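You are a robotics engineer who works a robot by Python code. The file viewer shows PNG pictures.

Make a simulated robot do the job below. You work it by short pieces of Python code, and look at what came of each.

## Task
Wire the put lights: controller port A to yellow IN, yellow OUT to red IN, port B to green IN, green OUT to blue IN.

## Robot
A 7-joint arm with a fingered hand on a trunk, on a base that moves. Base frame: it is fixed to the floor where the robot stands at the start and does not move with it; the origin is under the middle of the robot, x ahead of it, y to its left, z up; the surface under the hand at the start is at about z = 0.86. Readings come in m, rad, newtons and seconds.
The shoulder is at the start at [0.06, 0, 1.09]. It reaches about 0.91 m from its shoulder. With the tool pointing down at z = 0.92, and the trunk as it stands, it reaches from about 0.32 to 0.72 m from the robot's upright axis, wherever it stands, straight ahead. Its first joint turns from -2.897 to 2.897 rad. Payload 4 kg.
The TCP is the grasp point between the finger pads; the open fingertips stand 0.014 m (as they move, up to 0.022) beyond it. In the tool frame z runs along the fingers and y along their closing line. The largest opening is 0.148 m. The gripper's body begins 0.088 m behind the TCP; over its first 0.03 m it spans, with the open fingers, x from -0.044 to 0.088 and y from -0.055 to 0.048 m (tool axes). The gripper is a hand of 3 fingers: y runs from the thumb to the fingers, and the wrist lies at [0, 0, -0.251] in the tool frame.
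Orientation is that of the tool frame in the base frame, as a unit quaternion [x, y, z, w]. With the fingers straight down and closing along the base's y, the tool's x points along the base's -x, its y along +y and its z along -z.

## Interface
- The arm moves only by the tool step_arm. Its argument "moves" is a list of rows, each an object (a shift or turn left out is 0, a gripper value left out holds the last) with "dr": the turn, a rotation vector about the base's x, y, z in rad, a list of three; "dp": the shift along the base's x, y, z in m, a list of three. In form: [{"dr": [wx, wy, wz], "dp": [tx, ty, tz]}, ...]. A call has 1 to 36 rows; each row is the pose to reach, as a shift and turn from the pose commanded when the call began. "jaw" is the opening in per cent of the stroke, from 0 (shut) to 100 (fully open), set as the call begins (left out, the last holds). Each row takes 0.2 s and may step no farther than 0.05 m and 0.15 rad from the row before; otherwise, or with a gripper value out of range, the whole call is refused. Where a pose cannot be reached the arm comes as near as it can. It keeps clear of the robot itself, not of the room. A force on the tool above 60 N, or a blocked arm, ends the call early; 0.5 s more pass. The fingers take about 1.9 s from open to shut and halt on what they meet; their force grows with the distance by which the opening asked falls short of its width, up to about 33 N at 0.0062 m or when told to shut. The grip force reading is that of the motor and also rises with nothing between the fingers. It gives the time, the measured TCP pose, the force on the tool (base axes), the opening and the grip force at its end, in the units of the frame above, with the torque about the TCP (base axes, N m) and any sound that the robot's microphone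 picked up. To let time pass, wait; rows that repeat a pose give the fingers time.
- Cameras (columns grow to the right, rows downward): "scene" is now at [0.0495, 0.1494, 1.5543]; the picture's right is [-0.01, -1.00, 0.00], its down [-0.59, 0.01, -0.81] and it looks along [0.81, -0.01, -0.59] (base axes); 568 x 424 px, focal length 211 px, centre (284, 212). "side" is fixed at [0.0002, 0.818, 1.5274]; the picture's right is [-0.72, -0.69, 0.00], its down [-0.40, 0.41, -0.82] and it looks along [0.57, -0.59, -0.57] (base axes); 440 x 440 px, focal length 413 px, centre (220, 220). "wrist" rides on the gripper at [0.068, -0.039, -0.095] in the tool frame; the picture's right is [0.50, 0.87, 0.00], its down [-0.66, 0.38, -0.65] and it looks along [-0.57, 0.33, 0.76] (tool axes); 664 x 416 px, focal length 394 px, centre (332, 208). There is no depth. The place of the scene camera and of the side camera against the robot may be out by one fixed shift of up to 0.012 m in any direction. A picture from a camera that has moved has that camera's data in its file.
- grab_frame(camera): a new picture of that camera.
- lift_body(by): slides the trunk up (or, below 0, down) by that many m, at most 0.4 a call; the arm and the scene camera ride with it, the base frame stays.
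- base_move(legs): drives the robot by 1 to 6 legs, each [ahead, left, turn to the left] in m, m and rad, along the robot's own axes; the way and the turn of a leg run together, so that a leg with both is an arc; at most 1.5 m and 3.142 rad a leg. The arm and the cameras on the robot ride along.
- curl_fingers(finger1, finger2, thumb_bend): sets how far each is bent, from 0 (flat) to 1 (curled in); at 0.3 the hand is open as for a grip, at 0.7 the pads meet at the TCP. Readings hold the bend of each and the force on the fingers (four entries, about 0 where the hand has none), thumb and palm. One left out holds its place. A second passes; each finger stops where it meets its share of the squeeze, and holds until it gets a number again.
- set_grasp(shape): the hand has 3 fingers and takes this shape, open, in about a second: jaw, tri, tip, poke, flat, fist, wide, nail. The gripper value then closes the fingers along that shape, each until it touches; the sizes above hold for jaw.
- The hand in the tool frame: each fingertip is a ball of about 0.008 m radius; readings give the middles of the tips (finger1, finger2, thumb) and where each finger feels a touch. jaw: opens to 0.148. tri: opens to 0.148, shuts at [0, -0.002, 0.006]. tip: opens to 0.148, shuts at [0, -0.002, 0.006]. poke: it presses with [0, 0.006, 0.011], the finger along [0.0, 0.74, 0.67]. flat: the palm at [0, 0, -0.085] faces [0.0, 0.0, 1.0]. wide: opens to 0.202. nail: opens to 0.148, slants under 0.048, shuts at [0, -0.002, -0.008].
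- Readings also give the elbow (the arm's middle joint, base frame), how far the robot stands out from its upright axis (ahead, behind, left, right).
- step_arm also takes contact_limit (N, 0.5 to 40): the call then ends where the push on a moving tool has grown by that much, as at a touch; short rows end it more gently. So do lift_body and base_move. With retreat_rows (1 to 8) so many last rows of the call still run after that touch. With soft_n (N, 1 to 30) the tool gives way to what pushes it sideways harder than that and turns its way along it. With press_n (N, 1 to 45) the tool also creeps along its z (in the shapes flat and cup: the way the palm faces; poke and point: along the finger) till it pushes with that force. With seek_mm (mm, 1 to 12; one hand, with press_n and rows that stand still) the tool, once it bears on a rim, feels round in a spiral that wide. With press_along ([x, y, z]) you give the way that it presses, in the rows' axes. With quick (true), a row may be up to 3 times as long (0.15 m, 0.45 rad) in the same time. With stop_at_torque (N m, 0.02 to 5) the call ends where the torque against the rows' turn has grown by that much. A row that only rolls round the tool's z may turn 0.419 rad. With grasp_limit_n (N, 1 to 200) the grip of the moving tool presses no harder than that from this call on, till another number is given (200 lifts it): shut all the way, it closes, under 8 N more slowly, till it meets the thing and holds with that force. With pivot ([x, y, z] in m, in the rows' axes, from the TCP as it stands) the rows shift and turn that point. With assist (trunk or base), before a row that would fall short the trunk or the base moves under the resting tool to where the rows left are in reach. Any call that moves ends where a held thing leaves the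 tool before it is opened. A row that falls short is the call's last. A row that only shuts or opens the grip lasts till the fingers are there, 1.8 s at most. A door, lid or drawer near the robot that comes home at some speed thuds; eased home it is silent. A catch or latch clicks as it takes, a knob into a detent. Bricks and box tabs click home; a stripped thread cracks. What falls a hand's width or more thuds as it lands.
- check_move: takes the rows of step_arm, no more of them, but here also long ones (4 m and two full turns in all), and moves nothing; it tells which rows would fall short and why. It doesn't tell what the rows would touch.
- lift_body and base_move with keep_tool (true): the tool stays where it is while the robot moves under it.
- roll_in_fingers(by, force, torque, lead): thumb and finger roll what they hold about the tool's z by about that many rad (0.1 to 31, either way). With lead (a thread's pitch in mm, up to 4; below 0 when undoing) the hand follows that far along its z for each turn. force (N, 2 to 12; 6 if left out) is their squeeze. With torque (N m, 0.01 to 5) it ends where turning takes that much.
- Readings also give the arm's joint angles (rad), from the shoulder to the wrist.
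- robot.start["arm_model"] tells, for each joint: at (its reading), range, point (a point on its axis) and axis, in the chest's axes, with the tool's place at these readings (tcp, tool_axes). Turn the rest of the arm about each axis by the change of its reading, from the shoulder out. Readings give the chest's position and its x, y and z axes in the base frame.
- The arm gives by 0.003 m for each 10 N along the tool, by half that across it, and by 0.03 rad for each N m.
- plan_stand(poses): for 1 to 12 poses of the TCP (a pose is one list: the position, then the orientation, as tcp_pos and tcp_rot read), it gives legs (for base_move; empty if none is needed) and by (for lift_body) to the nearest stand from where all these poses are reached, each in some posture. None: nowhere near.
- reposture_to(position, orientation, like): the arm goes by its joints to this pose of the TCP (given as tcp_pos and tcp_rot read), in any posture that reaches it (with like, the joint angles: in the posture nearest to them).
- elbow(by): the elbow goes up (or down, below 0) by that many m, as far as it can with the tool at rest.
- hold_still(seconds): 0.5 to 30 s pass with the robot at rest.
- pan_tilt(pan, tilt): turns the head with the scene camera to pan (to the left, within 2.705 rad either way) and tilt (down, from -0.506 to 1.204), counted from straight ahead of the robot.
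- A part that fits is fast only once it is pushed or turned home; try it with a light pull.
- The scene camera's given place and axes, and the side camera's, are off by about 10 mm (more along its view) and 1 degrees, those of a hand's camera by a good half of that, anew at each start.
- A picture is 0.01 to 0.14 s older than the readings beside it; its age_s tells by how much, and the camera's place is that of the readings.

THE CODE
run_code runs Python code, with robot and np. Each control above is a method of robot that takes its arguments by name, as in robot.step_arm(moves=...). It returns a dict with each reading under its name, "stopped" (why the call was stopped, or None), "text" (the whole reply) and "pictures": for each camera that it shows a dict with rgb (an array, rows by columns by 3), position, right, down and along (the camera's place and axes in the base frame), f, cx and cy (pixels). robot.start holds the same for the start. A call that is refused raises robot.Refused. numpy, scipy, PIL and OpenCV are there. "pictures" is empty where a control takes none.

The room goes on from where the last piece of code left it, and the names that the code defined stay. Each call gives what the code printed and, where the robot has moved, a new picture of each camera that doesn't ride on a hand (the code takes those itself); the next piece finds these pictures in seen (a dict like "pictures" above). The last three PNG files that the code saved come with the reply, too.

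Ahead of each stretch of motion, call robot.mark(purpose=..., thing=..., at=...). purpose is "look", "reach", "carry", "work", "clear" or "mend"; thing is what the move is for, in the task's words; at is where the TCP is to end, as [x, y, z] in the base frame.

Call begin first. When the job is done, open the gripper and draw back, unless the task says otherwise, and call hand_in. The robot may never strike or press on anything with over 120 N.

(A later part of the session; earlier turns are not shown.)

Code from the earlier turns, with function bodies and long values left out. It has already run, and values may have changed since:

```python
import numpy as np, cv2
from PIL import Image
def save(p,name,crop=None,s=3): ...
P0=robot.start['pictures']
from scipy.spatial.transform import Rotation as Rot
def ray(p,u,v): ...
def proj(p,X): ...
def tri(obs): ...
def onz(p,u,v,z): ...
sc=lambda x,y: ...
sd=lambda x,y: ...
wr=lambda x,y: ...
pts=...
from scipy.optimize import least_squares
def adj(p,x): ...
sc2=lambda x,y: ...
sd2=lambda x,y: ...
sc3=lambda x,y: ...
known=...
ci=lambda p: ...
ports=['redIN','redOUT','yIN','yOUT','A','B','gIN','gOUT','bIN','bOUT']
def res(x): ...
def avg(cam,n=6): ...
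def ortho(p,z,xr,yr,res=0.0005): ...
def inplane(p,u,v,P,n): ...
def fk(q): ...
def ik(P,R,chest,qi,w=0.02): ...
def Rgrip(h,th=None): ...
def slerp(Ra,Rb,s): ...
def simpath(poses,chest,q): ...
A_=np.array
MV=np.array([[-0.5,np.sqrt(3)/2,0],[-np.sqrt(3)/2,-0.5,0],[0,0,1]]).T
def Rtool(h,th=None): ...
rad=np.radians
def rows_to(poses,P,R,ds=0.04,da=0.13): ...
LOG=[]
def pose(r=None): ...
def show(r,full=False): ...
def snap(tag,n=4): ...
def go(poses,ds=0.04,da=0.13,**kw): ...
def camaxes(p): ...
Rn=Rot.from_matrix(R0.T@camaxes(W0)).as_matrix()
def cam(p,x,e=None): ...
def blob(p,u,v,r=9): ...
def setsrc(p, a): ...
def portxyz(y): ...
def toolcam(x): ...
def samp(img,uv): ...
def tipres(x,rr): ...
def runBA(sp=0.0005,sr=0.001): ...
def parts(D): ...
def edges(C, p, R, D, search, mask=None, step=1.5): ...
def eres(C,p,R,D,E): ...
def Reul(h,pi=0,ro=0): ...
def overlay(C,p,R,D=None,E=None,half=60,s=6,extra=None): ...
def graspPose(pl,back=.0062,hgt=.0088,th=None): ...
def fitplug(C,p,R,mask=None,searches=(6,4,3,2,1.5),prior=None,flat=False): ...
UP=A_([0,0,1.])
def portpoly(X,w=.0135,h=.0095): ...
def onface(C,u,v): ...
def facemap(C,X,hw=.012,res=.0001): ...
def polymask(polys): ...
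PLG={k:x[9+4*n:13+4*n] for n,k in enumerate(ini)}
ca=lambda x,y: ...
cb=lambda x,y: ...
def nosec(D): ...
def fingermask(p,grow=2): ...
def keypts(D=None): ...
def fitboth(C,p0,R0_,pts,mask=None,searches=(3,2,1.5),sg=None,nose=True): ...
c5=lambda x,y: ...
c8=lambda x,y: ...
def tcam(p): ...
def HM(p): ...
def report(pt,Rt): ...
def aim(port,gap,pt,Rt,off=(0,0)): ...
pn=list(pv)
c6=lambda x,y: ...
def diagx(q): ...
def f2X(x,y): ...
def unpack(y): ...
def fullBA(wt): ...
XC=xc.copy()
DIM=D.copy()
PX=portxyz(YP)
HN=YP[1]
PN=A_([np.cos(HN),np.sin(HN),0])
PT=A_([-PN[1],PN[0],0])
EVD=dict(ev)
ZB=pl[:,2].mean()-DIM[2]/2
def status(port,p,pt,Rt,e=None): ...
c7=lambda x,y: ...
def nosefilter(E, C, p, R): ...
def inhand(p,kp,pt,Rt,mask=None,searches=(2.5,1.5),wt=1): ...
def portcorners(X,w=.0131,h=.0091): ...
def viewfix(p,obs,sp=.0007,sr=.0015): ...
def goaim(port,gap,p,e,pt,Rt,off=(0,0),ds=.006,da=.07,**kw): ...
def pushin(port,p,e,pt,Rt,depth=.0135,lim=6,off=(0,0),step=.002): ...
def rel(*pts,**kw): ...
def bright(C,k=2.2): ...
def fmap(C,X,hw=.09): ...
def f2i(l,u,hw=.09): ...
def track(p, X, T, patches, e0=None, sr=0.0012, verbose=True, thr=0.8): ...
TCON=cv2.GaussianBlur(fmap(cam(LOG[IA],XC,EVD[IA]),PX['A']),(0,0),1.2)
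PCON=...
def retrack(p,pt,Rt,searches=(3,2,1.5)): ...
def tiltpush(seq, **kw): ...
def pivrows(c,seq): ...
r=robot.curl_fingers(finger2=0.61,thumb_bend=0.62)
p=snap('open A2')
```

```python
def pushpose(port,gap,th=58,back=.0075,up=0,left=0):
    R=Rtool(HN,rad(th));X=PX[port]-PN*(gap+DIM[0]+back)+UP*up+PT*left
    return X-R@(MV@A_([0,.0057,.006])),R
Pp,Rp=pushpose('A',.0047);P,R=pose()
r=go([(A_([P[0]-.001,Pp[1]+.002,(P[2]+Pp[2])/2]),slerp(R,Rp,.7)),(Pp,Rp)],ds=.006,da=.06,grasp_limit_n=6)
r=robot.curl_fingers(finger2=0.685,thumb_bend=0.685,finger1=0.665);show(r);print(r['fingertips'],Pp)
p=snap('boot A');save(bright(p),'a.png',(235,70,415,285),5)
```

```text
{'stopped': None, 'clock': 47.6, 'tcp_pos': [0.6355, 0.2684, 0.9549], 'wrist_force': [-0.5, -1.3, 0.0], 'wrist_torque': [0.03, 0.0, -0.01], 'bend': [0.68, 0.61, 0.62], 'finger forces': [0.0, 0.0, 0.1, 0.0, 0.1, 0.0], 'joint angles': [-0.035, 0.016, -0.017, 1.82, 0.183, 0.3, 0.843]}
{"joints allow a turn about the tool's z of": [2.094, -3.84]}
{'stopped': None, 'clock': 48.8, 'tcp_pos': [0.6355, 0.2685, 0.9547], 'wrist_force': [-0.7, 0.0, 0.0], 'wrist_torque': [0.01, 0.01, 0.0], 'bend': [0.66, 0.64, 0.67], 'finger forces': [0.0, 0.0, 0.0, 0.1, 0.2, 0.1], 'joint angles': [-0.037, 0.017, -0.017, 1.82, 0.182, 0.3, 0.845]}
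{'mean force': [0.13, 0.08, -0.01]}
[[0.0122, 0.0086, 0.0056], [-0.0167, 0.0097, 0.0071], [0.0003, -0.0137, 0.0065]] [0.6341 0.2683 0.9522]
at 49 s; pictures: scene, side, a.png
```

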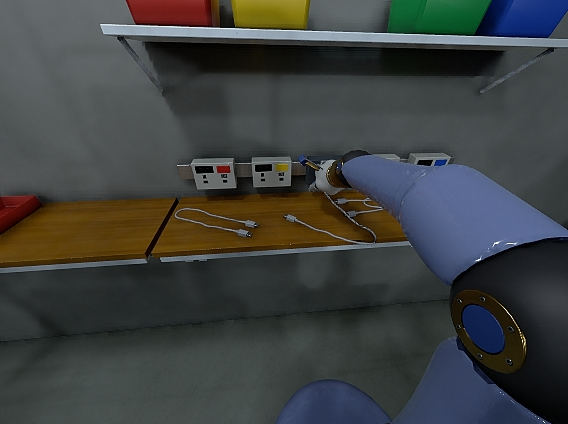

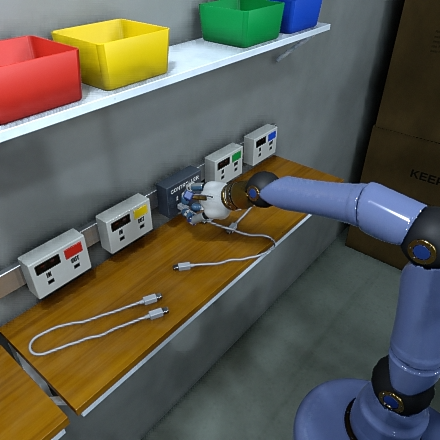

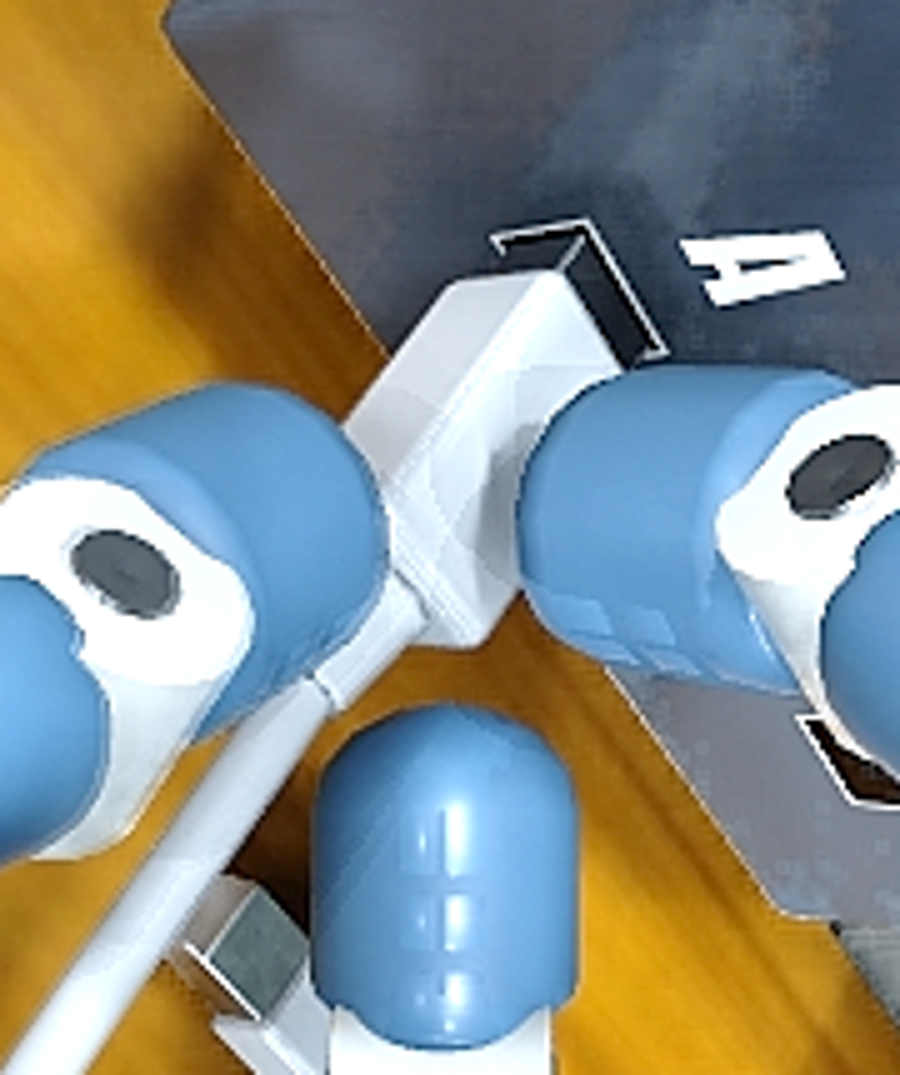

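```python
c5b=lambda x,y:A_([235+x/5,70+y/5])
e=track(p,PX['A'],TCON,PCON[:7])
def truepose(p,e): return p['P']+e[:3],Rot.from_rotvec(e[3:]).as_matrix()@Rot.from_matrix(camaxes(p)).as_matrix()@Rn.T
P,R=truepose(p,e);Cq=cam(p,XC,e)
def seated(Cq,port,kp,mask):
    pw,Rw,E,ee=fitboth(Cq,PX[port]-PN*.017,Reul(HN),kp,mask,sg=[.01,.0006,.0006,.04,.04,.04],nose=False)
    d=pw+Rw@keypts()['nose']-PX[port];print(ee,'\nnose in,left,up',np.round(A_([d@PN,d@PT,d@UP])*1e3,1),'body gap',round(-(pw+Rw@A_([DIM[0]/2,0,0])-PX[port])@PN*1e3,1),np.degrees(Rot.from_matrix(Reul(HN).T@Rw).as_euler('ZYX')))
    return pw,Rw,E
pw,Rw,E=seated(Cq,'A',{'ftl':c5b(555,272),'fbl':c5b(455,282),'rtr':c5b(480,644),'rtl':c5b(385,495)},fingermask(p))
report(R.T@(pw-P),R.T@Rw)
Image.fromarray(overlay(bright(Cq),pw,Rw,E=E,half=80,s=7,extra=[portcorners(PX['A'])])).save('a.png')
```

```text
track [1.0, 1.0, 1.0, 0.99, 0.99, 0.99, 0.8] e [-0.0007 -0.0005 -0.0001 -0.0002 -0.     -0.0002] res [-0.1 -0.3 -0.1 -0.1  0.  -0.  -0.   0.1 -0.   0.2  0.   0.1  0.3  0.2]
[[0.6, -0.6], [-0.6, 0.5], [0.2, 0.1], [-0.1, 3.3]] 
nose in,left,up [5.5 0.1 0.1] body gap 5.6 [-0.792  -0.5274  0.2011]
plug in V [-0.0007 -0.0026  0.024 ] yaw,pitch,roll deg [-0.8183  2.2023 -0.1804] nose V [-0.0003 -0.0161  0.0448]
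  tip in plug frame [-0.0088 -0.0022  0.0202]
  tip in plug frame [-0.0205 -0.0177 -0.0012]
  tip in plug frame [-0.0198  0.011   0.0017]
at 49 s; pictures: a.png
```

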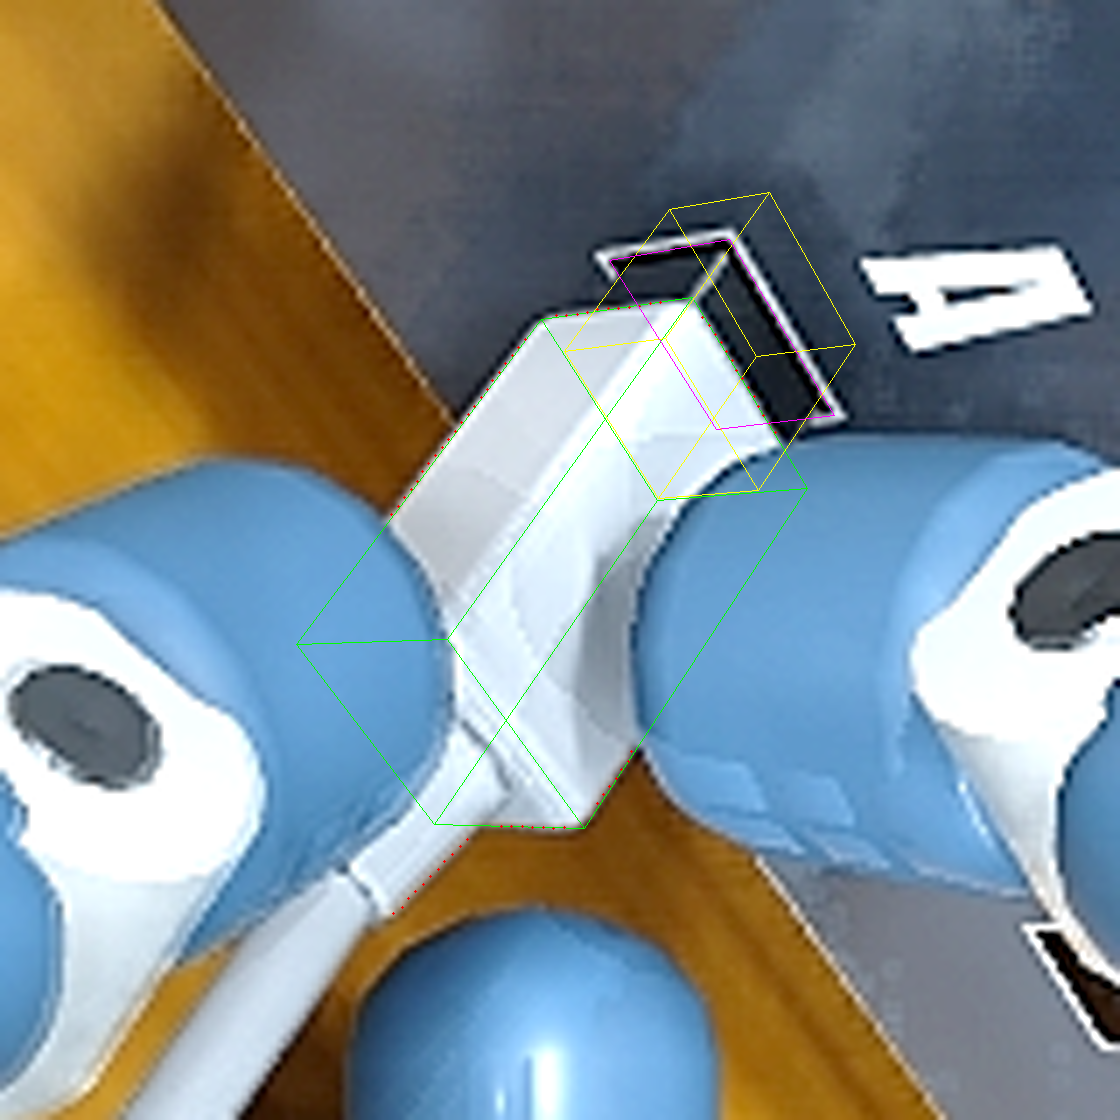

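```python
r=robot.curl_fingers(finger2=0.695,thumb_bend=0.69);show(r);print(r['fingertips'])
p=snap('boot A2');save(bright(p),'a.png',(235,70,415,285),5)
for t in r['fingertips']: print(Rw.T@(P+R@A_(t)-pw))
```

```text
{'stopped': None, 'clock': 50.2, 'tcp_pos': [0.6352, 0.268, 0.9549], 'wrist_force': [-1.4, -0.5, -0.3], 'wrist_torque': [-0.02, 0.02, 0.0], 'bend': [0.66, 0.67, 0.69], 'finger forces': [0.1, 1.9, 0.0, 0.0, 1.9, 0.0], 'joint angles': [-0.035, 0.016, -0.017, 1.82, 0.182, 0.302, 0.845]}
{'mean force': [-1.14, 0.42, -0.24], 'touch': [None, [-0.0097, -0.0001, 0.0092], [-0.001, -0.0071, 0.0102]]}
[[0.0122, 0.0086, 0.0056], [-0.0108, 0.0067, 0.0065], [0.0005, -0.0101, 0.0053]]
[-0.0088 -0.0022  0.0202]
[-0.0192 -0.0122  0.0022]
[-0.0197  0.008   0.004 ]
at 50 s; pictures: scene, side, a.png
```

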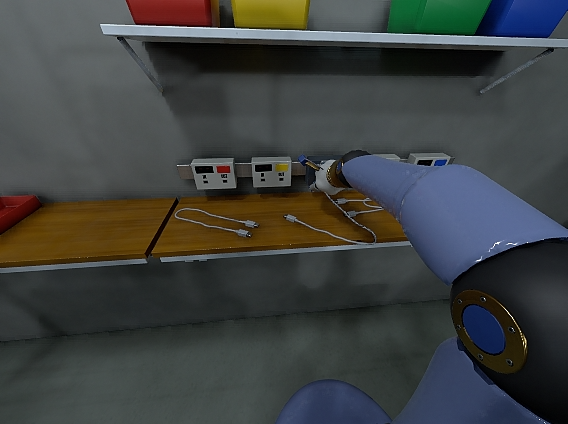

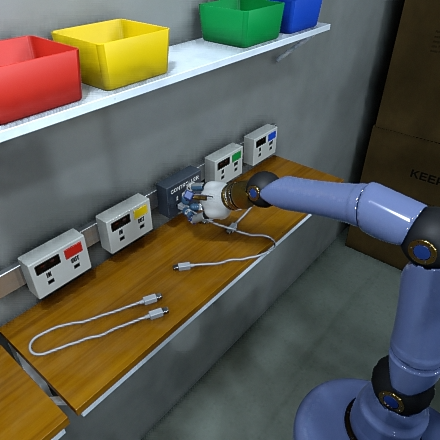

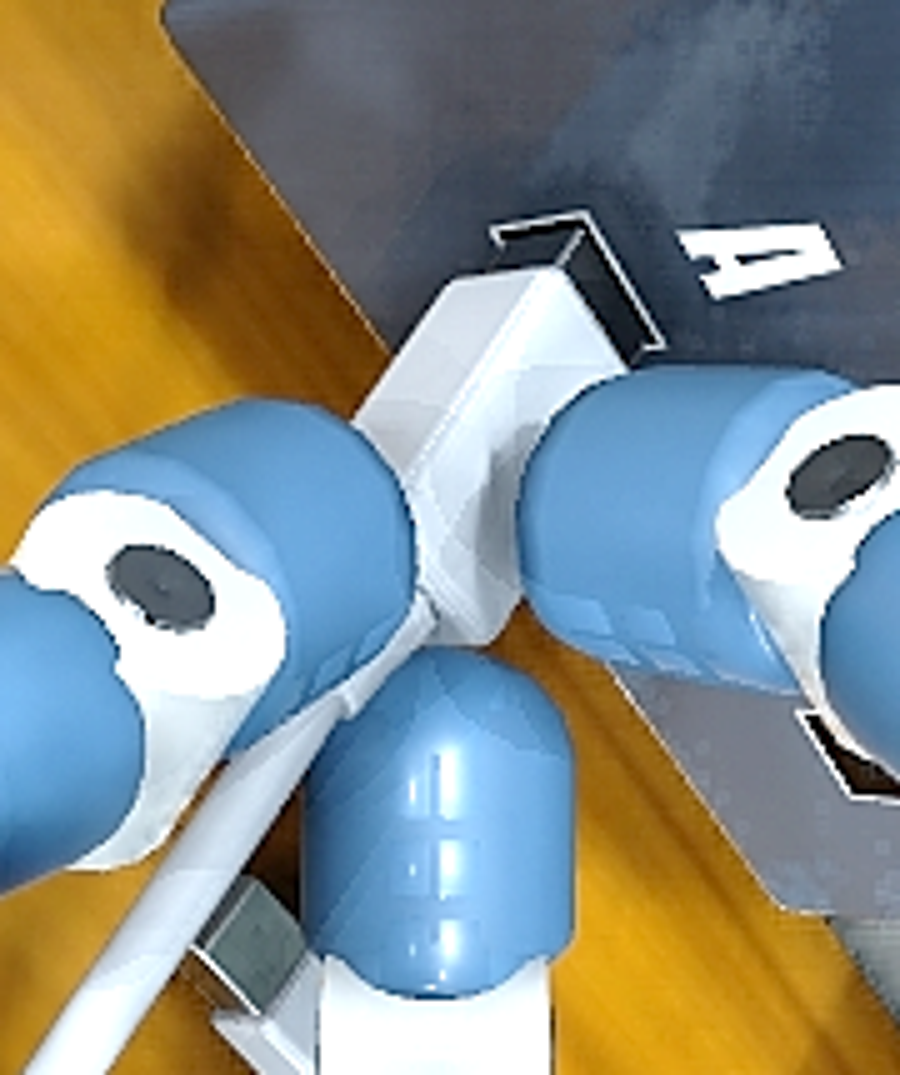

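```python
robot.mark(purpose='work',thing='plug into controller port A',at=(pose()[0]+PN*.007).tolist())
r=rel((0,.5,-1.5),(1.5,.8,-2.3),(3,.8,-2.3),(5,.8,-2.3),(7,.8,-2.3),(9,.8,-2.3),(11,.8,-2.3),(11,.8,-2.3),(11,.8,-2.3),contact_limit=20);print(r['text'])
p=snap('seat A');save(bright(p),'a.png',(235,70,415,285),5)
```

```text
{'stopped': "stopped in row 9: the force on the tool changed by as much as was asked; the commanded pose now lies on the row's line, as far along as the tool got", 'clock': 52.5, 'tcp_pos': [0.6365, 0.2696, 0.9514], 'wrist_force': [-8.1, -0.5, 2.2], 'wrist_torque': [0.0, 0.07, -0.04], 'bend': [0.66, 0.67, 0.7], 'finger forces': [0.0, 4.9, 0.0, 0.1, 6.7, 0.0], 'joint angles': [-0.04, 0.026, -0.017, 1.812, 0.171, 0.309, 0.859]}
{'mean force': [-20.37, -1.4, 3.19], 'touch': [None, [-0.0089, 0.004, 0.0133], [0.0, -0.0061, 0.0095]], "joints allow a turn about the tool's z of": [2.094, -3.84], 'stopped in row 9': "the force on the tool changed by as much as was asked; the commanded pose now lies on the row's line, as far along as the tool got"}
clock: 52.5
tcp_pos: [0.6365, 0.2696, 0.9514]
tcp_rot: [0.838, 0.26, 0.469, 0.104]
wrist_force: [-8.1, -0.5, 2.2]
mean force: [-20.37, -1.4, 3.19]
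wrist_torque: [0.0, 0.07, -0.04]
finger_gap: 0.0068
finger_force: 6.2
shape: fingers
bend: [0.66, 0.67, 0.7]
finger forces: [0.0, 4.9, 0.0, 0.1, 6.7, 0.0]
fingertips: [[0.0122, 0.0086, 0.0056], [-0.0109, 0.006, 0.007], [-0.0004, -0.0095, 0.0058]]
touch: [-, [-0.0089, 0.004, 0.0133], [0.0, -0.0061, 0.0095]]
joint angles: [-0.04, 0.026, -0.017, 1.812, 0.171, 0.309, 0.859]
elbow: [0.1072, 0.2484, 1.1359]
joints allow a turn about the tool's z of: [2.094, -3.84]
trunk travel left (down, up): [-0.237, 0.353]
robot x, y, heading: [0.0022, 0.2426, 0.005]
stands out: [0.659, 0.285, 0.329, 0.296]
chest position: [-0.0012, 0.2437, 0.801]
chest axes: [[1.0, 0.0006, 0.0009], [-0.0006, 1.0, -0.0001], [-0.0009, 0.0001, 1.0]]
head pan, tilt: [-0.014, 0.628]
stopped in row 9: the force on the tool changed by as much as was asked; the commanded pose now lies on the row's line, as far along as the tool got
at 53 s; pictures: scene, side, a.png
```

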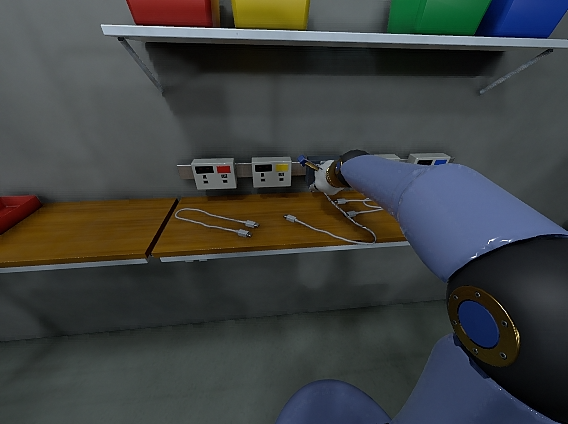

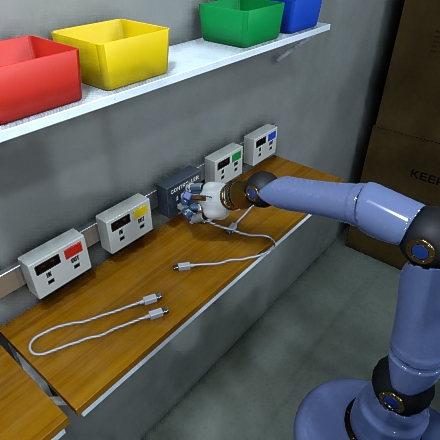

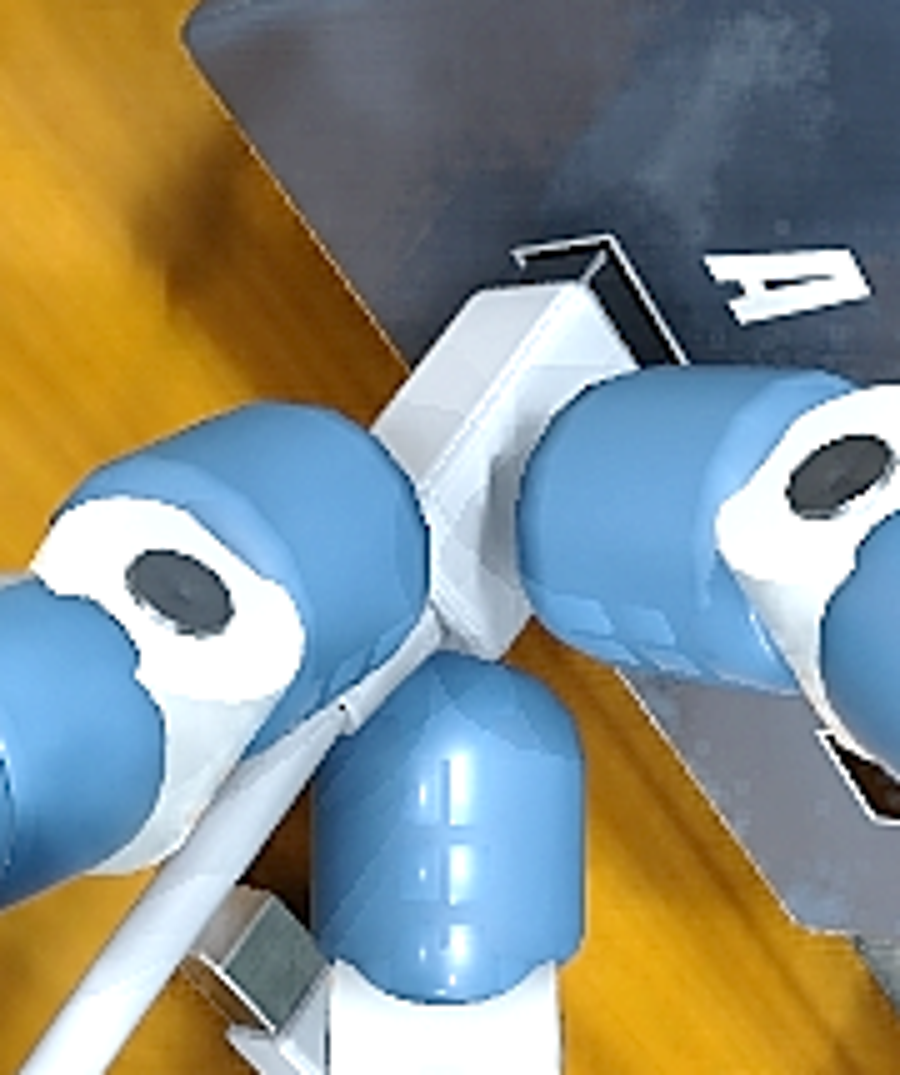

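```python
e=track(p,PX['A'],TCON,PCON[:7]);P,R=truepose(p,e);Cq=cam(p,XC,e)
pw,Rw,E=seated(Cq,'A',{'ftl':c5b(582,284),'fbl':c5b(480,290),'rtr':c5b(497,662)},fingermask(p))
report(R.T@(pw-P),R.T@Rw)
Image.fromarray(overlay(bright(Cq),pw,Rw,E=E,half=80,s=7,extra=[portcorners(PX['A'])])).save('a.png')
save(bright(p,2.5),'b.png',(315,100,385,160),14)
```

```text
track [1.0, 1.0, 1.0, 0.99, 0.99, 0.99, 0.8] e [-0.0006 -0.0005  0.0011  0.0001  0.     -0.0001] res [ 0.2 -0.1  0.1 -0.   0.2  0.  -0.  -0.1 -0.1  0.1 -0.3  0.1]
[[0.5, -0.3], [-0.3, 0.7], [0.0, 0.1]] 
nose in,left,up [5.9 0.2 0.8] body gap 5.2 [-0.715  -2.4458  0.3104]
plug in V [ 0.0002 -0.004   0.0222] yaw,pitch,roll deg [-0.6417 -0.1505 -0.0234] nose V [ 0.0005 -0.0183  0.0425]
  tip in plug frame [-0.0073 -0.0013  0.0184]
  tip in plug frame [-0.0184 -0.0107  0.0002]
  tip in plug frame [-0.0188  0.008   0.002 ]
  touch [-0.0128 -0.0079 -0.0028]
  touch [-0.0145  0.0053  0.0016]
at 53 s; pictures: a.png, b.png
```

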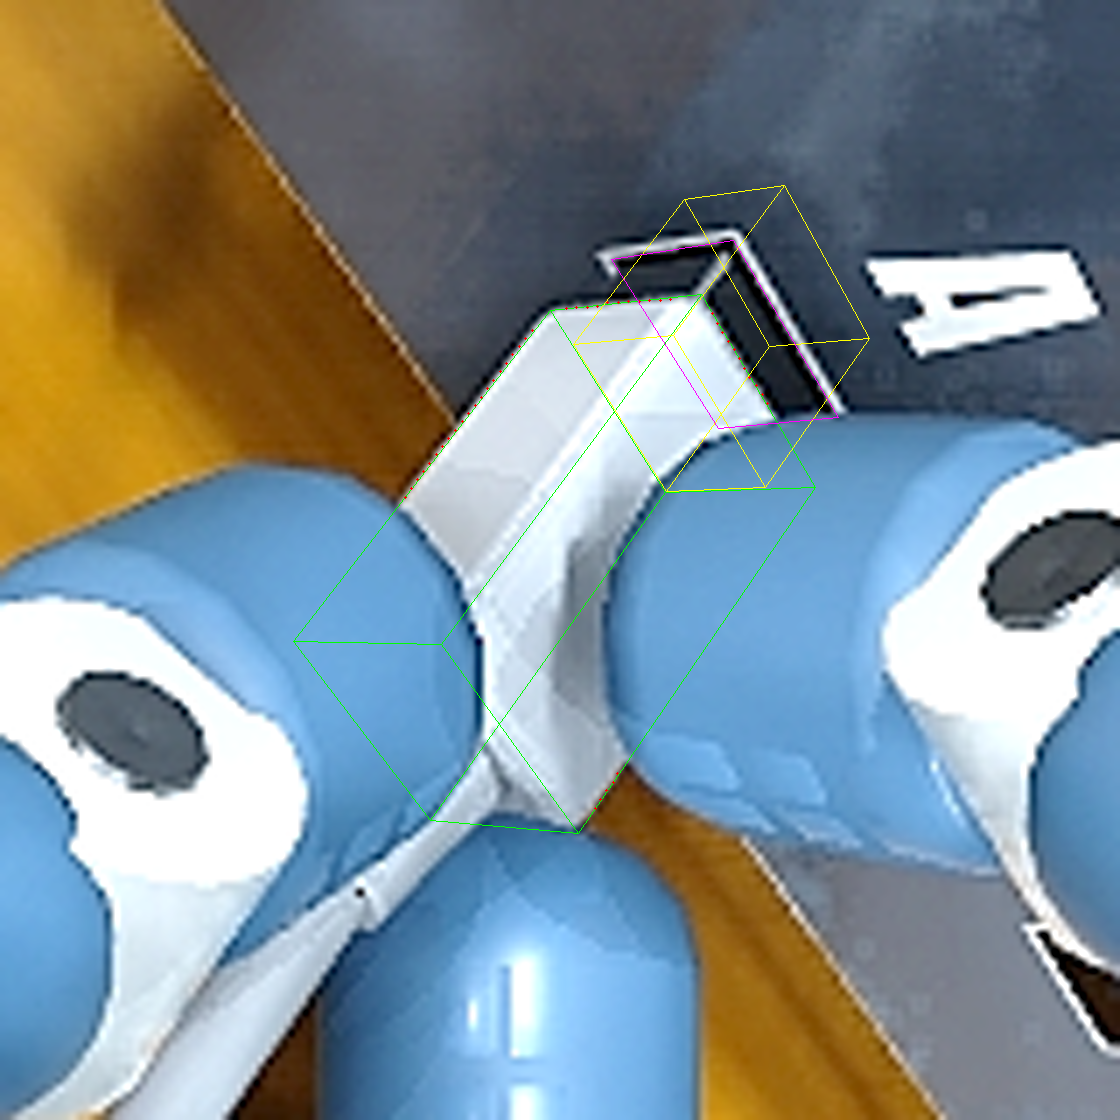

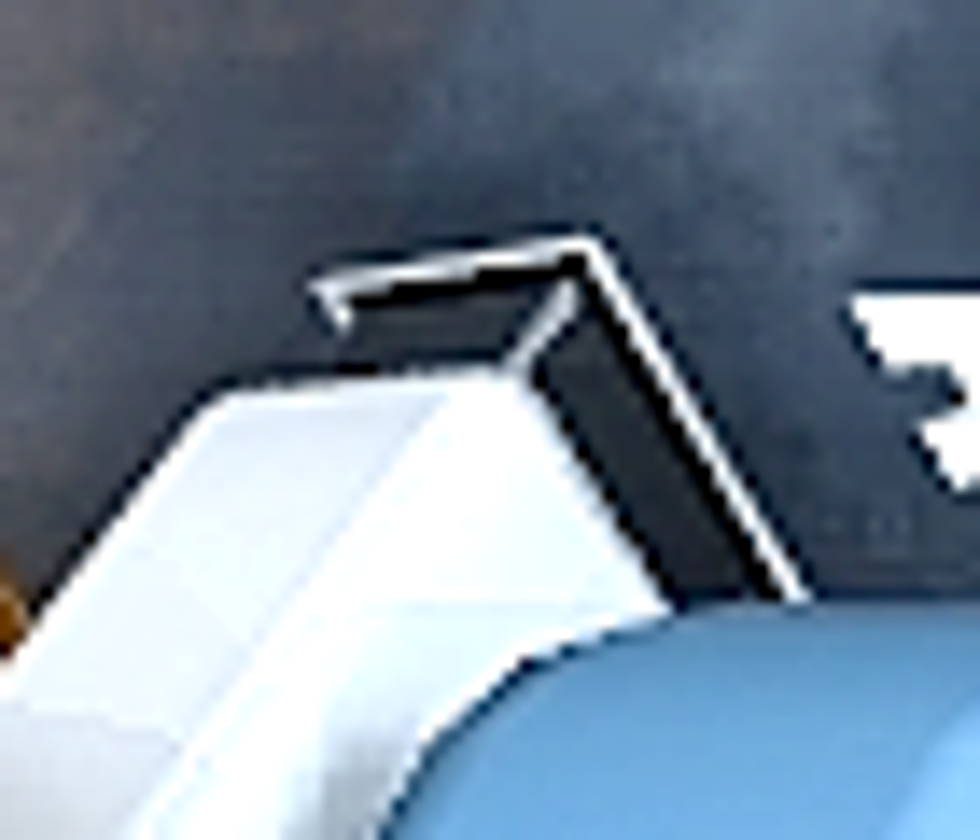

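```python
r=rel((1,0,.8),(2,0,1.6),(3,0,2.4),(3.5,0,3),(3.5,0,3),(3.5,0,3),(3.5,0,3));print(r['text'])
p=snap('seat A2');e=track(p,PX['A'],TCON,PCON[:7]);P,R=truepose(p,e);Cq=cam(p,XC,e)
def reseat(Cq,port,pw,Rw,mask,searches=(5,3,2,1.5)):
    F=lambda y:(pw+Rw@y[:3],Rw@Rot.from_rotvec(y[3:]).as_matrix());x=np.zeros(6)
    def pri(y):
        a,b=F(y);d=a+b@keypts()['nose']-PX[port]
        return np.r_[d@PT/.0006,d@UP/.0006,Rot.from_matrix(Reul(HN).T@b).as_rotvec()/.04,y[0]/.01]
    for se in searches:
        E=edges(Cq,*F(x),DIM,se,mask);E=E[E[:,0]!=1]
        s=least_squares(lambda y:np.r_[eres(Cq,*F(y),DIM,E),pri(y)],x,loss='soft_l1',f_scale=.6,x_scale=[.001]*3+[.05]*3);x=s.x
    pw,Rw=F(x);d=pw+Rw@keypts()['nose']-PX[port]
    print('nose in,left,up',np.round(A_([d@PN,d@PT,d@UP])*1e3,1),'body gap',round(-(pw+Rw@A_([DIM[0]/2,0,0])-PX[port])@PN*1e3,1),np.degrees(Rot.from_matrix(Reul(HN).T@Rw).as_euler('ZYX')),np.median(abs(s.fun)))
    return pw,Rw,E
pw,Rw,E=reseat(Cq,'A',pw,Rw,fingermask(p))
Image.fromarray(overlay(bright(Cq),pw,Rw,E=E,half=80,s=7,extra=[portcorners(PX['A'])])).save('a.png')
```

```text
{'stopped': None, 'clock': 54.0, 'tcp_pos': [0.6394, 0.2706, 0.9543], 'wrist_force': [-9.9, 0.1, 0.2], 'wrist_torque': [-0.01, 0.08, 0.01], 'bend': [0.66, 0.67, 0.7], 'finger forces': [0.1, 4.5, 0.0, 0.1, 7.0, 0.0], 'joint angles': [-0.042, 0.035, -0.019, 1.791, 0.159, 0.323, 0.869]}
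{'mean force': [-10.02, -0.61, 0.25], 'touch': [None, [-0.0103, 0.0031, 0.0131], [0.0001, -0.0073, 0.0106]], "joints allow a turn about the tool's z of": [2.094, -3.84], 'heard': 'snap'}
clock: 54.0
tcp_pos: [0.6394, 0.2706, 0.9543]
tcp_rot: [0.839, 0.261, 0.467, 0.103]
wrist_force: [-9.9, 0.1, 0.2]
mean force: [-10.02, -0.61, 0.25]
wrist_torque: [-0.01, 0.08, 0.01]
finger_gap: 0.007
finger_force: 6.0
shape: fingers
bend: [0.66, 0.67, 0.7]
finger forces: [0.1, 4.5, 0.0, 0.1, 7.0, 0.0]
fingertips: [[0.0122, 0.0086, 0.0056], [-0.0122, 0.0057, 0.0076], [0.0006, -0.0104, 0.0068]]
touch: [-, [-0.0103, 0.0031, 0.0131], [0.0001, -0.0073, 0.0106]]
joint angles: [-0.042, 0.035, -0.019, 1.791, 0.159, 0.323, 0.869]
elbow: [0.1077, 0.2437, 1.1341]
joints allow a turn about the tool's z of: [2.094, -3.84]
trunk travel left (down, up): [-0.237, 0.353]
robot x, y, heading: [0.002, 0.2425, 0.005]
stands out: [0.663, 0.285, 0.329, 0.296]
chest position: [-0.0014, 0.2437, 0.801]
chest axes: [[1.0, 0.0006, 0.0009], [-0.0006, 1.0, 0.0], [-0.0009, 0.0, 1.0]]
head pan, tilt: [-0.014, 0.628]
heard: snap
track [1.0, 1.0, 1.0, 0.98, 0.76, 0.96, -0.16] e [-0.0002 -0.0007  0.0009  0.      0.0001 -0.    ] res [ 0.2  0.   0.1 -0.1  0.1 -0.1 -0.1 -0.1 -0.2  0.3]
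nose in,left,up [ 9.8  0.1 -0.3] body gap 1.3 [-0.3614 -0.0969  0.5982] 0.17148046026622232
at 54 s; pictures: scene, side, a.png
```

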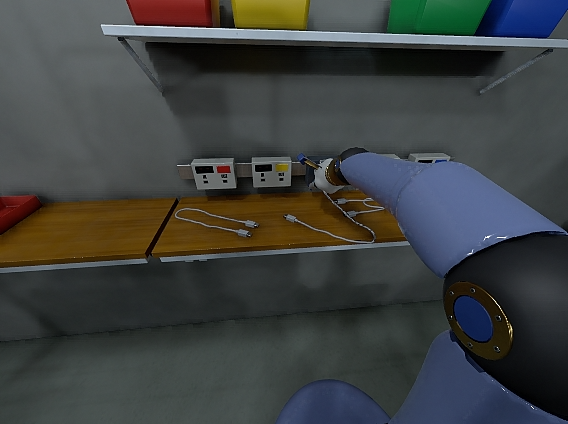

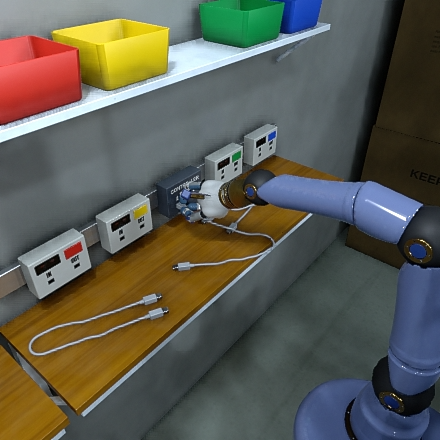

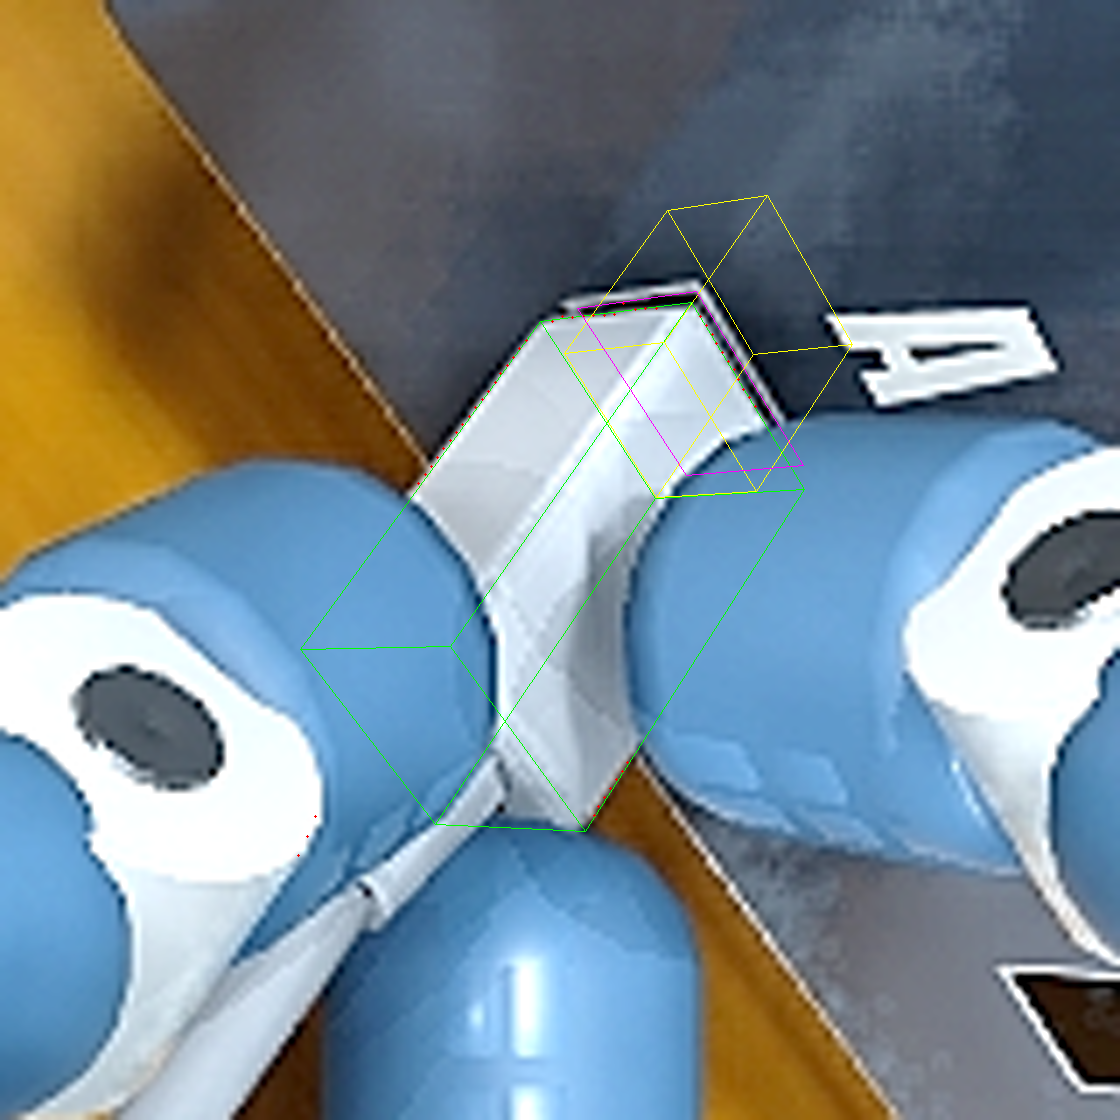

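```python
r=rel((-3,0,0),(-6,0,0),(-8.5,0,0),(-8.5,0,0),(-8.5,0,0),(-8.5,0,0));print(r['fingertips'])
p=snap('pull A');e=track(p,PX['A'],TCON,PCON[:6]);Cq=cam(p,XC,e);pw,Rw,E=reseat(Cq,'A',pw,Rw,fingermask(p))
print(Rw.T@(truepose(p,e)[0]-pw))
Cb=avg('scene',6);save(Cb,'a.png',(230,150,430,270),6)
```

```text
{'stopped': None, 'clock': 55.7, 'tcp_pos': [0.6342, 0.2697, 0.9552], 'wrist_force': [-0.7, -0.2, 0.7], 'wrist_torque': [0.0, -0.01, 0.01], 'bend': [0.66, 0.67, 0.7], 'finger forces': [0.1, 0.7, 0.1, 0.0, 0.4, 0.0], 'joint angles': [-0.04, 0.016, -0.019, 1.813, 0.162, 0.314, 0.866]}
{'mean force': [0.3, -0.03, 0.22], 'touch': [None, [-0.0084, 0.0007, 0.0106], [-0.005, -0.006, 0.009]], "joints allow a turn about the tool's z of": [2.094, -3.84]}
[[0.0122, 0.0086, 0.0056], [-0.0102, 0.0068, 0.0067], [-0.0006, -0.0087, 0.0058]]
track [1.0, 1.0, 1.0, 0.99, 0.99, 0.99] e [-0.     -0.0005  0.0005  0.0004  0.     -0.0002] res [ 0.3 -0.1  0.2  0.1  0.1  0.1 -0.2  0.1 -0.4  0.  -0.2 -0.1]
nose in,left,up [9.1 0.1 0.4] body gap 2.0 [-0.154  -0.0747  0.4748] 0.09385747066111039
[-0.0257  0.0008  0.0112]
at 56 s; pictures: scene, side, a.png
```

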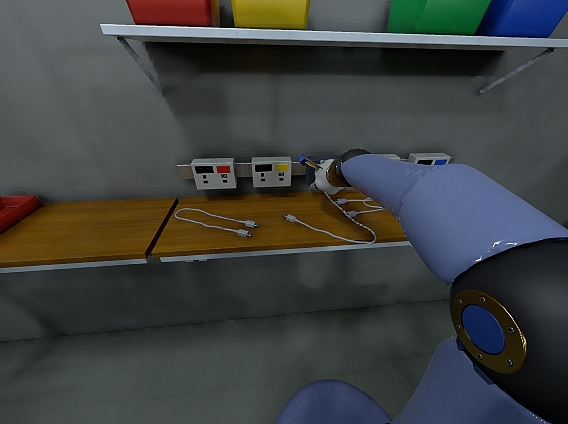

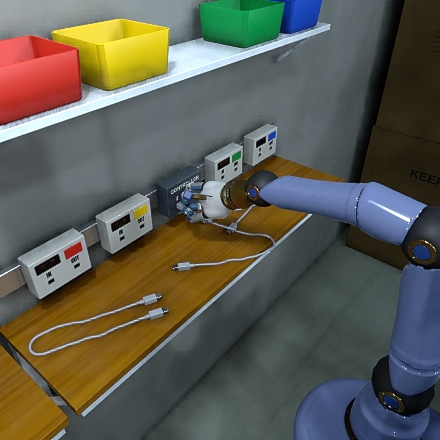

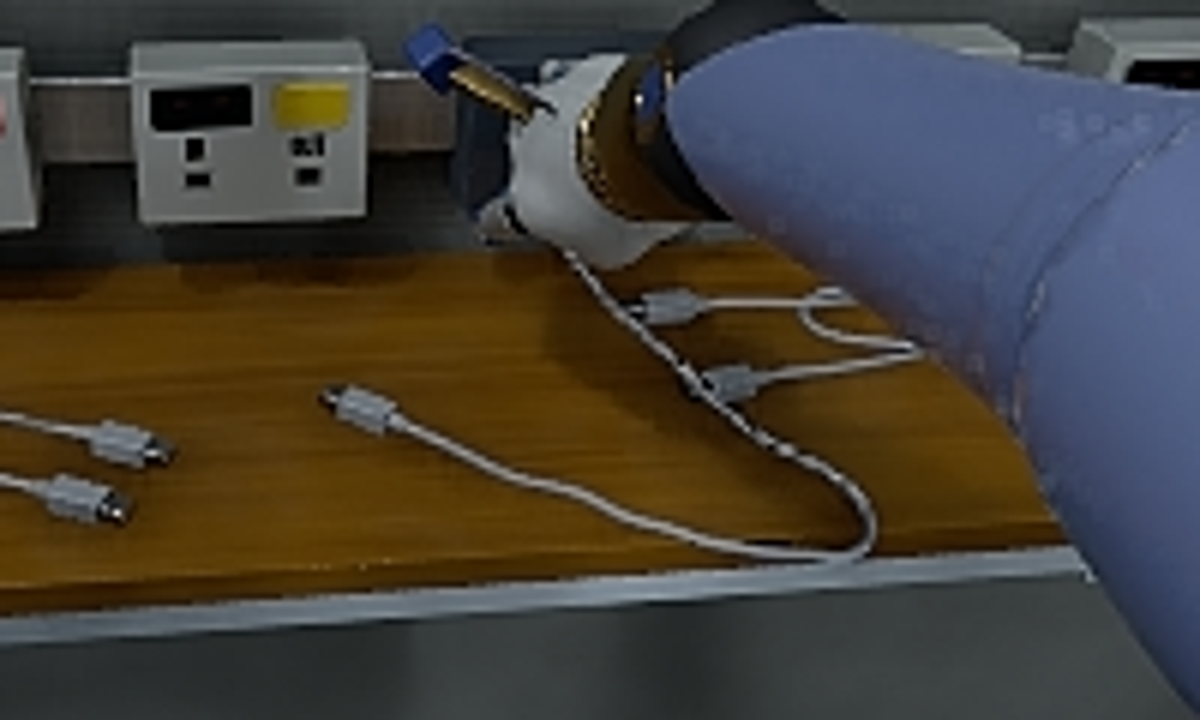

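```python
# side camera: refit on the known ports and plugs of the start picture
known2={**{k:PX[k] for k in ports},**{k:PLG[k][:3] for k in pn}}
def refit(p,idx):
    ob=[(known2[k],A_([u,v])) for k in known2 for q,u,v in pts[k] if q is p]+[(X,A_([u,v])) for X,o in known for q,u,v in o if q is p]
    s=least_squares(lambda x:np.r_[np.concatenate([(proj(adj(p,x),X)-u)/.4 for X,u in ob]),x[:3]/.012,x[3:]/.015],np.zeros(6),loss='soft_l1');print(s.x,np.std(s.fun[:-6])*.4);return s.x
XS=refit(P0['side'],1)
def sidecam(n=6): return adj(avg('side',n),XS)
def benchmap(C,xr=(0.42,0.72),yr=(-0.2,0.8),res=.0007,z=None):
    im=ortho(C,ZB+.006 if z is None else z,xr,yr,res).copy()
    for x_ in np.arange(np.ceil(xr[0]/.05)*.05,xr[1],.05):
        j=int((xr[1]-x_)/res);cv2.line(im,(0,j),(12,j),(0,255,255),1);cv2.putText(im,'%.2f'%x_,(14,j+4),0,.4,(0,255,255))
    for y_ in np.arange(np.ceil(yr[0]/.05)*.05,yr[1],.05):
        i=int((yr[1]-y_)/res);cv2.line(im,(i,0),(i,12),(0,255,255),1);cv2.putText(im,'%.2f'%y_,(i-14,24),0,.4,(0,255,255))
    return im
SC=sidecam();Image.fromarray(benchmap(SC)).save('a.png')
def sidefit(SC,x,y,h):
    return fitplug(SC,A_([x,y,ZB+DIM[2]/2]),Reul(h),None,(2,1.5,1),flat=True)
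pb,Rb,E,e_=sidefit(SC,*PLG['c2b'][:2],PLG['c2b'][3]);print(pb,Rot.from_matrix(Rb).as_euler('ZYX'),e_,PLG['c2b'])
Image.fromarray(overlay(SC,pb,Rb,E=E,half=25,s=16)).save('b.png')
ims=[facemap(cam(LOG[i],XC,EVD[i]),(PX['yIN']+PX['yOUT'])/2+UP*.015,.07,.00027) for i in(1,3,9)]
Image.fromarray(np.clip(np.hstack(ims)*1.5,0,255).astype(np.uint8)).save('c.png')
```

```text
[-0.0053  0.0074 -0.008   0.0081  0.0126  0.0036] 0.24805748889865853
[0.5543 0.3628 0.8683] [ 1.1553 -0.      0.0001] 0.19762482043376095 [0.5553 0.3604 0.8684 1.2198]
at 56 s; pictures: a.png, b.png, c.png
```

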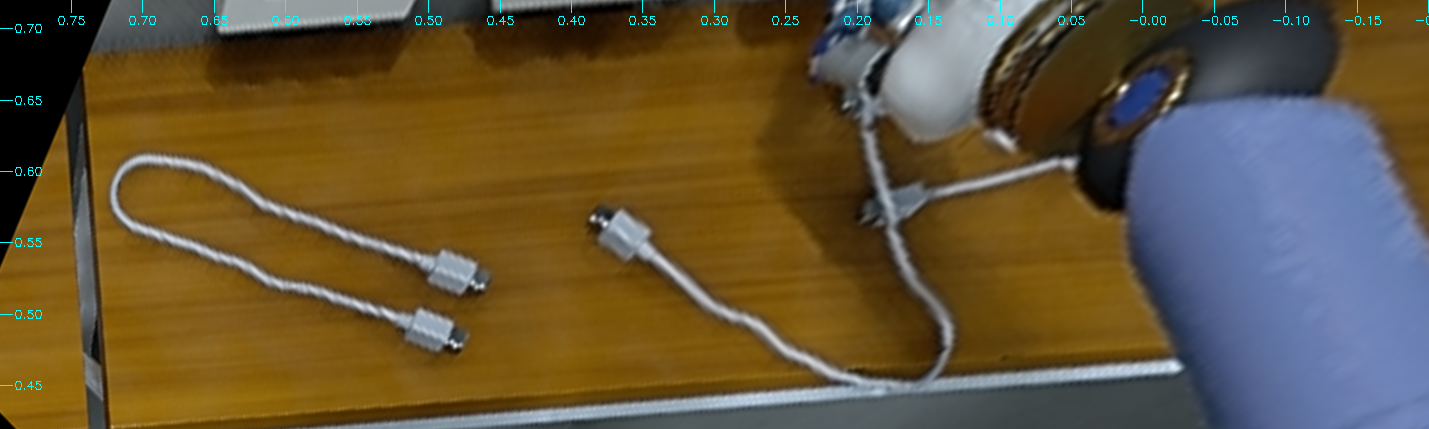

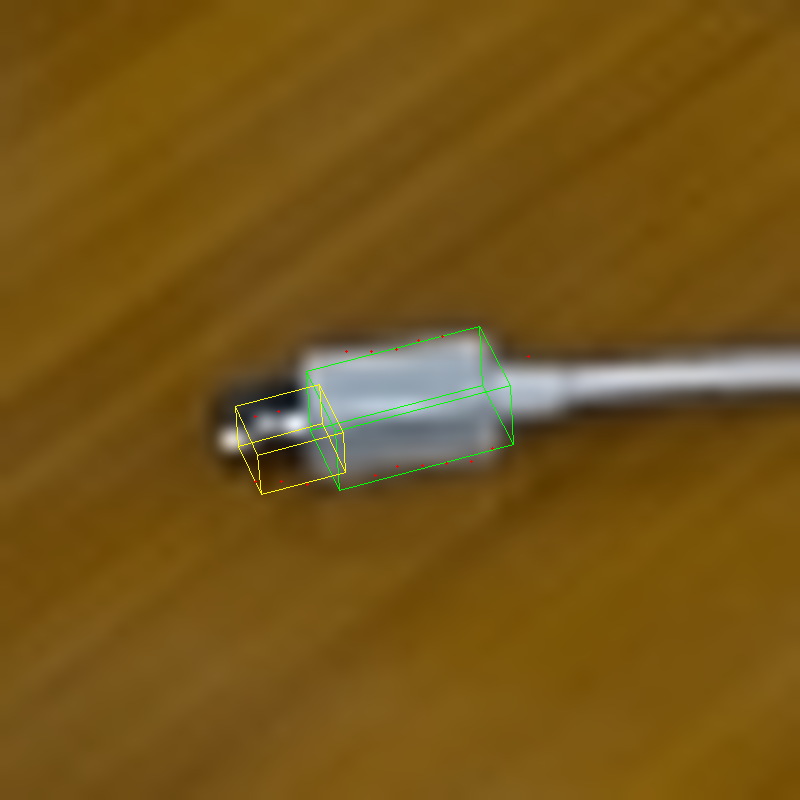

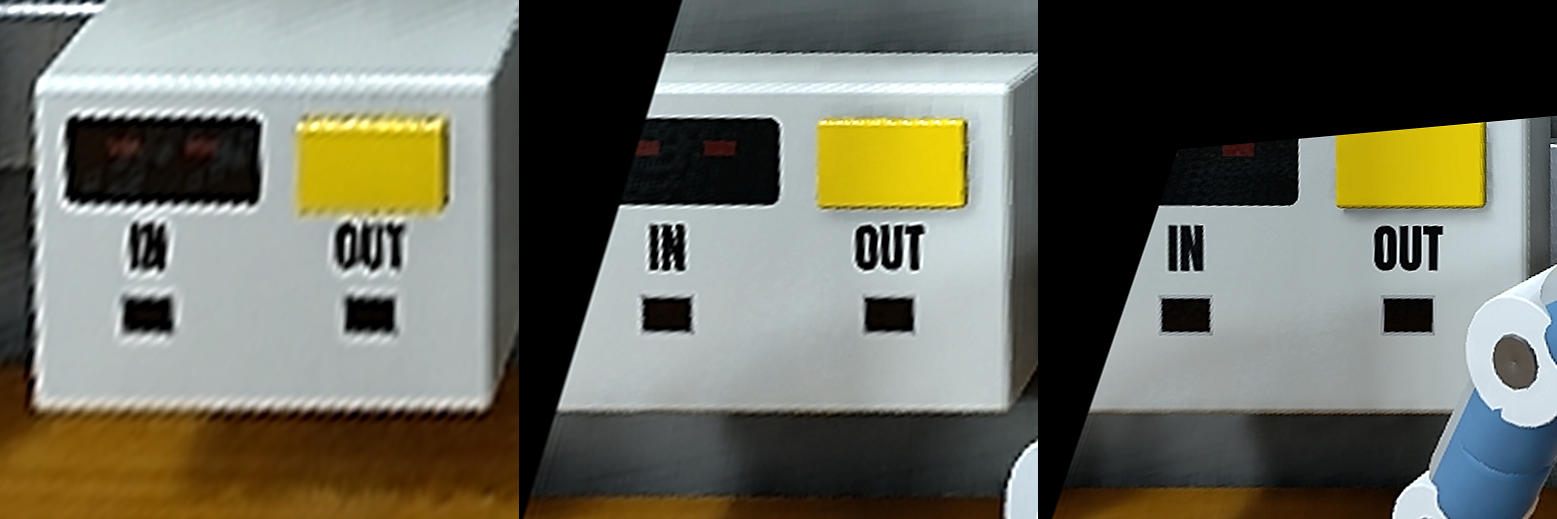

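```python
TH=rad(58)
PREV=MV@A_([0,.0101,.006])   # middle of the two pinch tips at the approach opening
def graspPose(x,y,h,back=.0098,hgt=.0068,th=None):
    R=Rtool(h,th);d=A_([np.cos(h),np.sin(h),0])
    return A_([x,y,ZB+hgt])-d*back-R@PREV,R
def prePose(x,y,h,dist=.036,th=None):
    P,R=graspPose(x,y,h,th=th);d=A_([np.cos(h),np.sin(h),0]);return P-d*dist*.72+UP*dist*.69,R
c=(.5555,.3635,rad(55))
Pq,Rq=prePose(*c);P,R=pose()
robot.mark(purpose='clear',thing='plug in controller port A',at=(P-PN*.025+UP*.018).tolist())
r=go([(P-PN*.002,R),(P-PN*.008+UP*.003,R),(P-PN*.025+UP*.018,R)],ds=.025,jaw=16.5)
robot.mark(purpose='reach',thing='plug of the cable for yellow IN',at=graspPose(*c)[0].tolist())
P,R=pose()
r=go([((P+Pq)/2+UP*.018,slerp(R,Rq,.6)),(Pq,Rq)],ds=.03,da=.12)
p=snap('pre c2b');C=cam(p,XC);save(p,'a.png',None,2)
pb,Rb,E,e_=fitplug(C,A_([c[0],c[1],ZB+DIM[2]/2]),Reul(c[2]),fingermask(p),(9,6,4,3,2),flat=True);print(pb,np.degrees(Rot.from_matrix(Rb).as_euler('ZYX')),e_)
Image.fromarray(overlay(C,pb,Rb,E=E,half=70)).save('b.png')
```

```text
{'stopped': None, 'clock': 56.8, 'tcp_pos': [0.6074, 0.2673, 0.9715], 'wrist_force': [-0.1, -0.3, -0.1], 'wrist_torque': [0.03, -0.01, 0.02], 'bend': [0.62, 0.63, 0.64], 'finger forces': [0.1, 0.1, 0.0, 0.0, 0.0, 0.0], 'joint angles': [-0.037, -0.068, -0.019, 1.855, 0.154, 0.356, 0.873]}
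{"joints allow a turn about the tool's z of": [2.094, -4.014]}
{'stopped': None, 'clock': 58.9, 'tcp_pos': [0.5366, 0.3325, 0.9087], 'wrist_force': [0.1, 0.0, -0.3], 'wrist_torque': [0.03, 0.0, 0.0], 'bend': [0.63, 0.63, 0.64], 'finger forces': [0.0, 0.1, 0.0, 0.0, 0.0, 0.0], 'joint angles': [-0.094, 0.052, -0.344, 1.927, 1.15, 1.073, -0.712]}
{"joints allow a turn about the tool's z of": [3.665, -2.269]}
[0.5561 0.3621 0.8682] [54.705  -0.9764 -0.0692] 0.1801680456114385
at 59 s; pictures: scene, side, a.png, b.png
```

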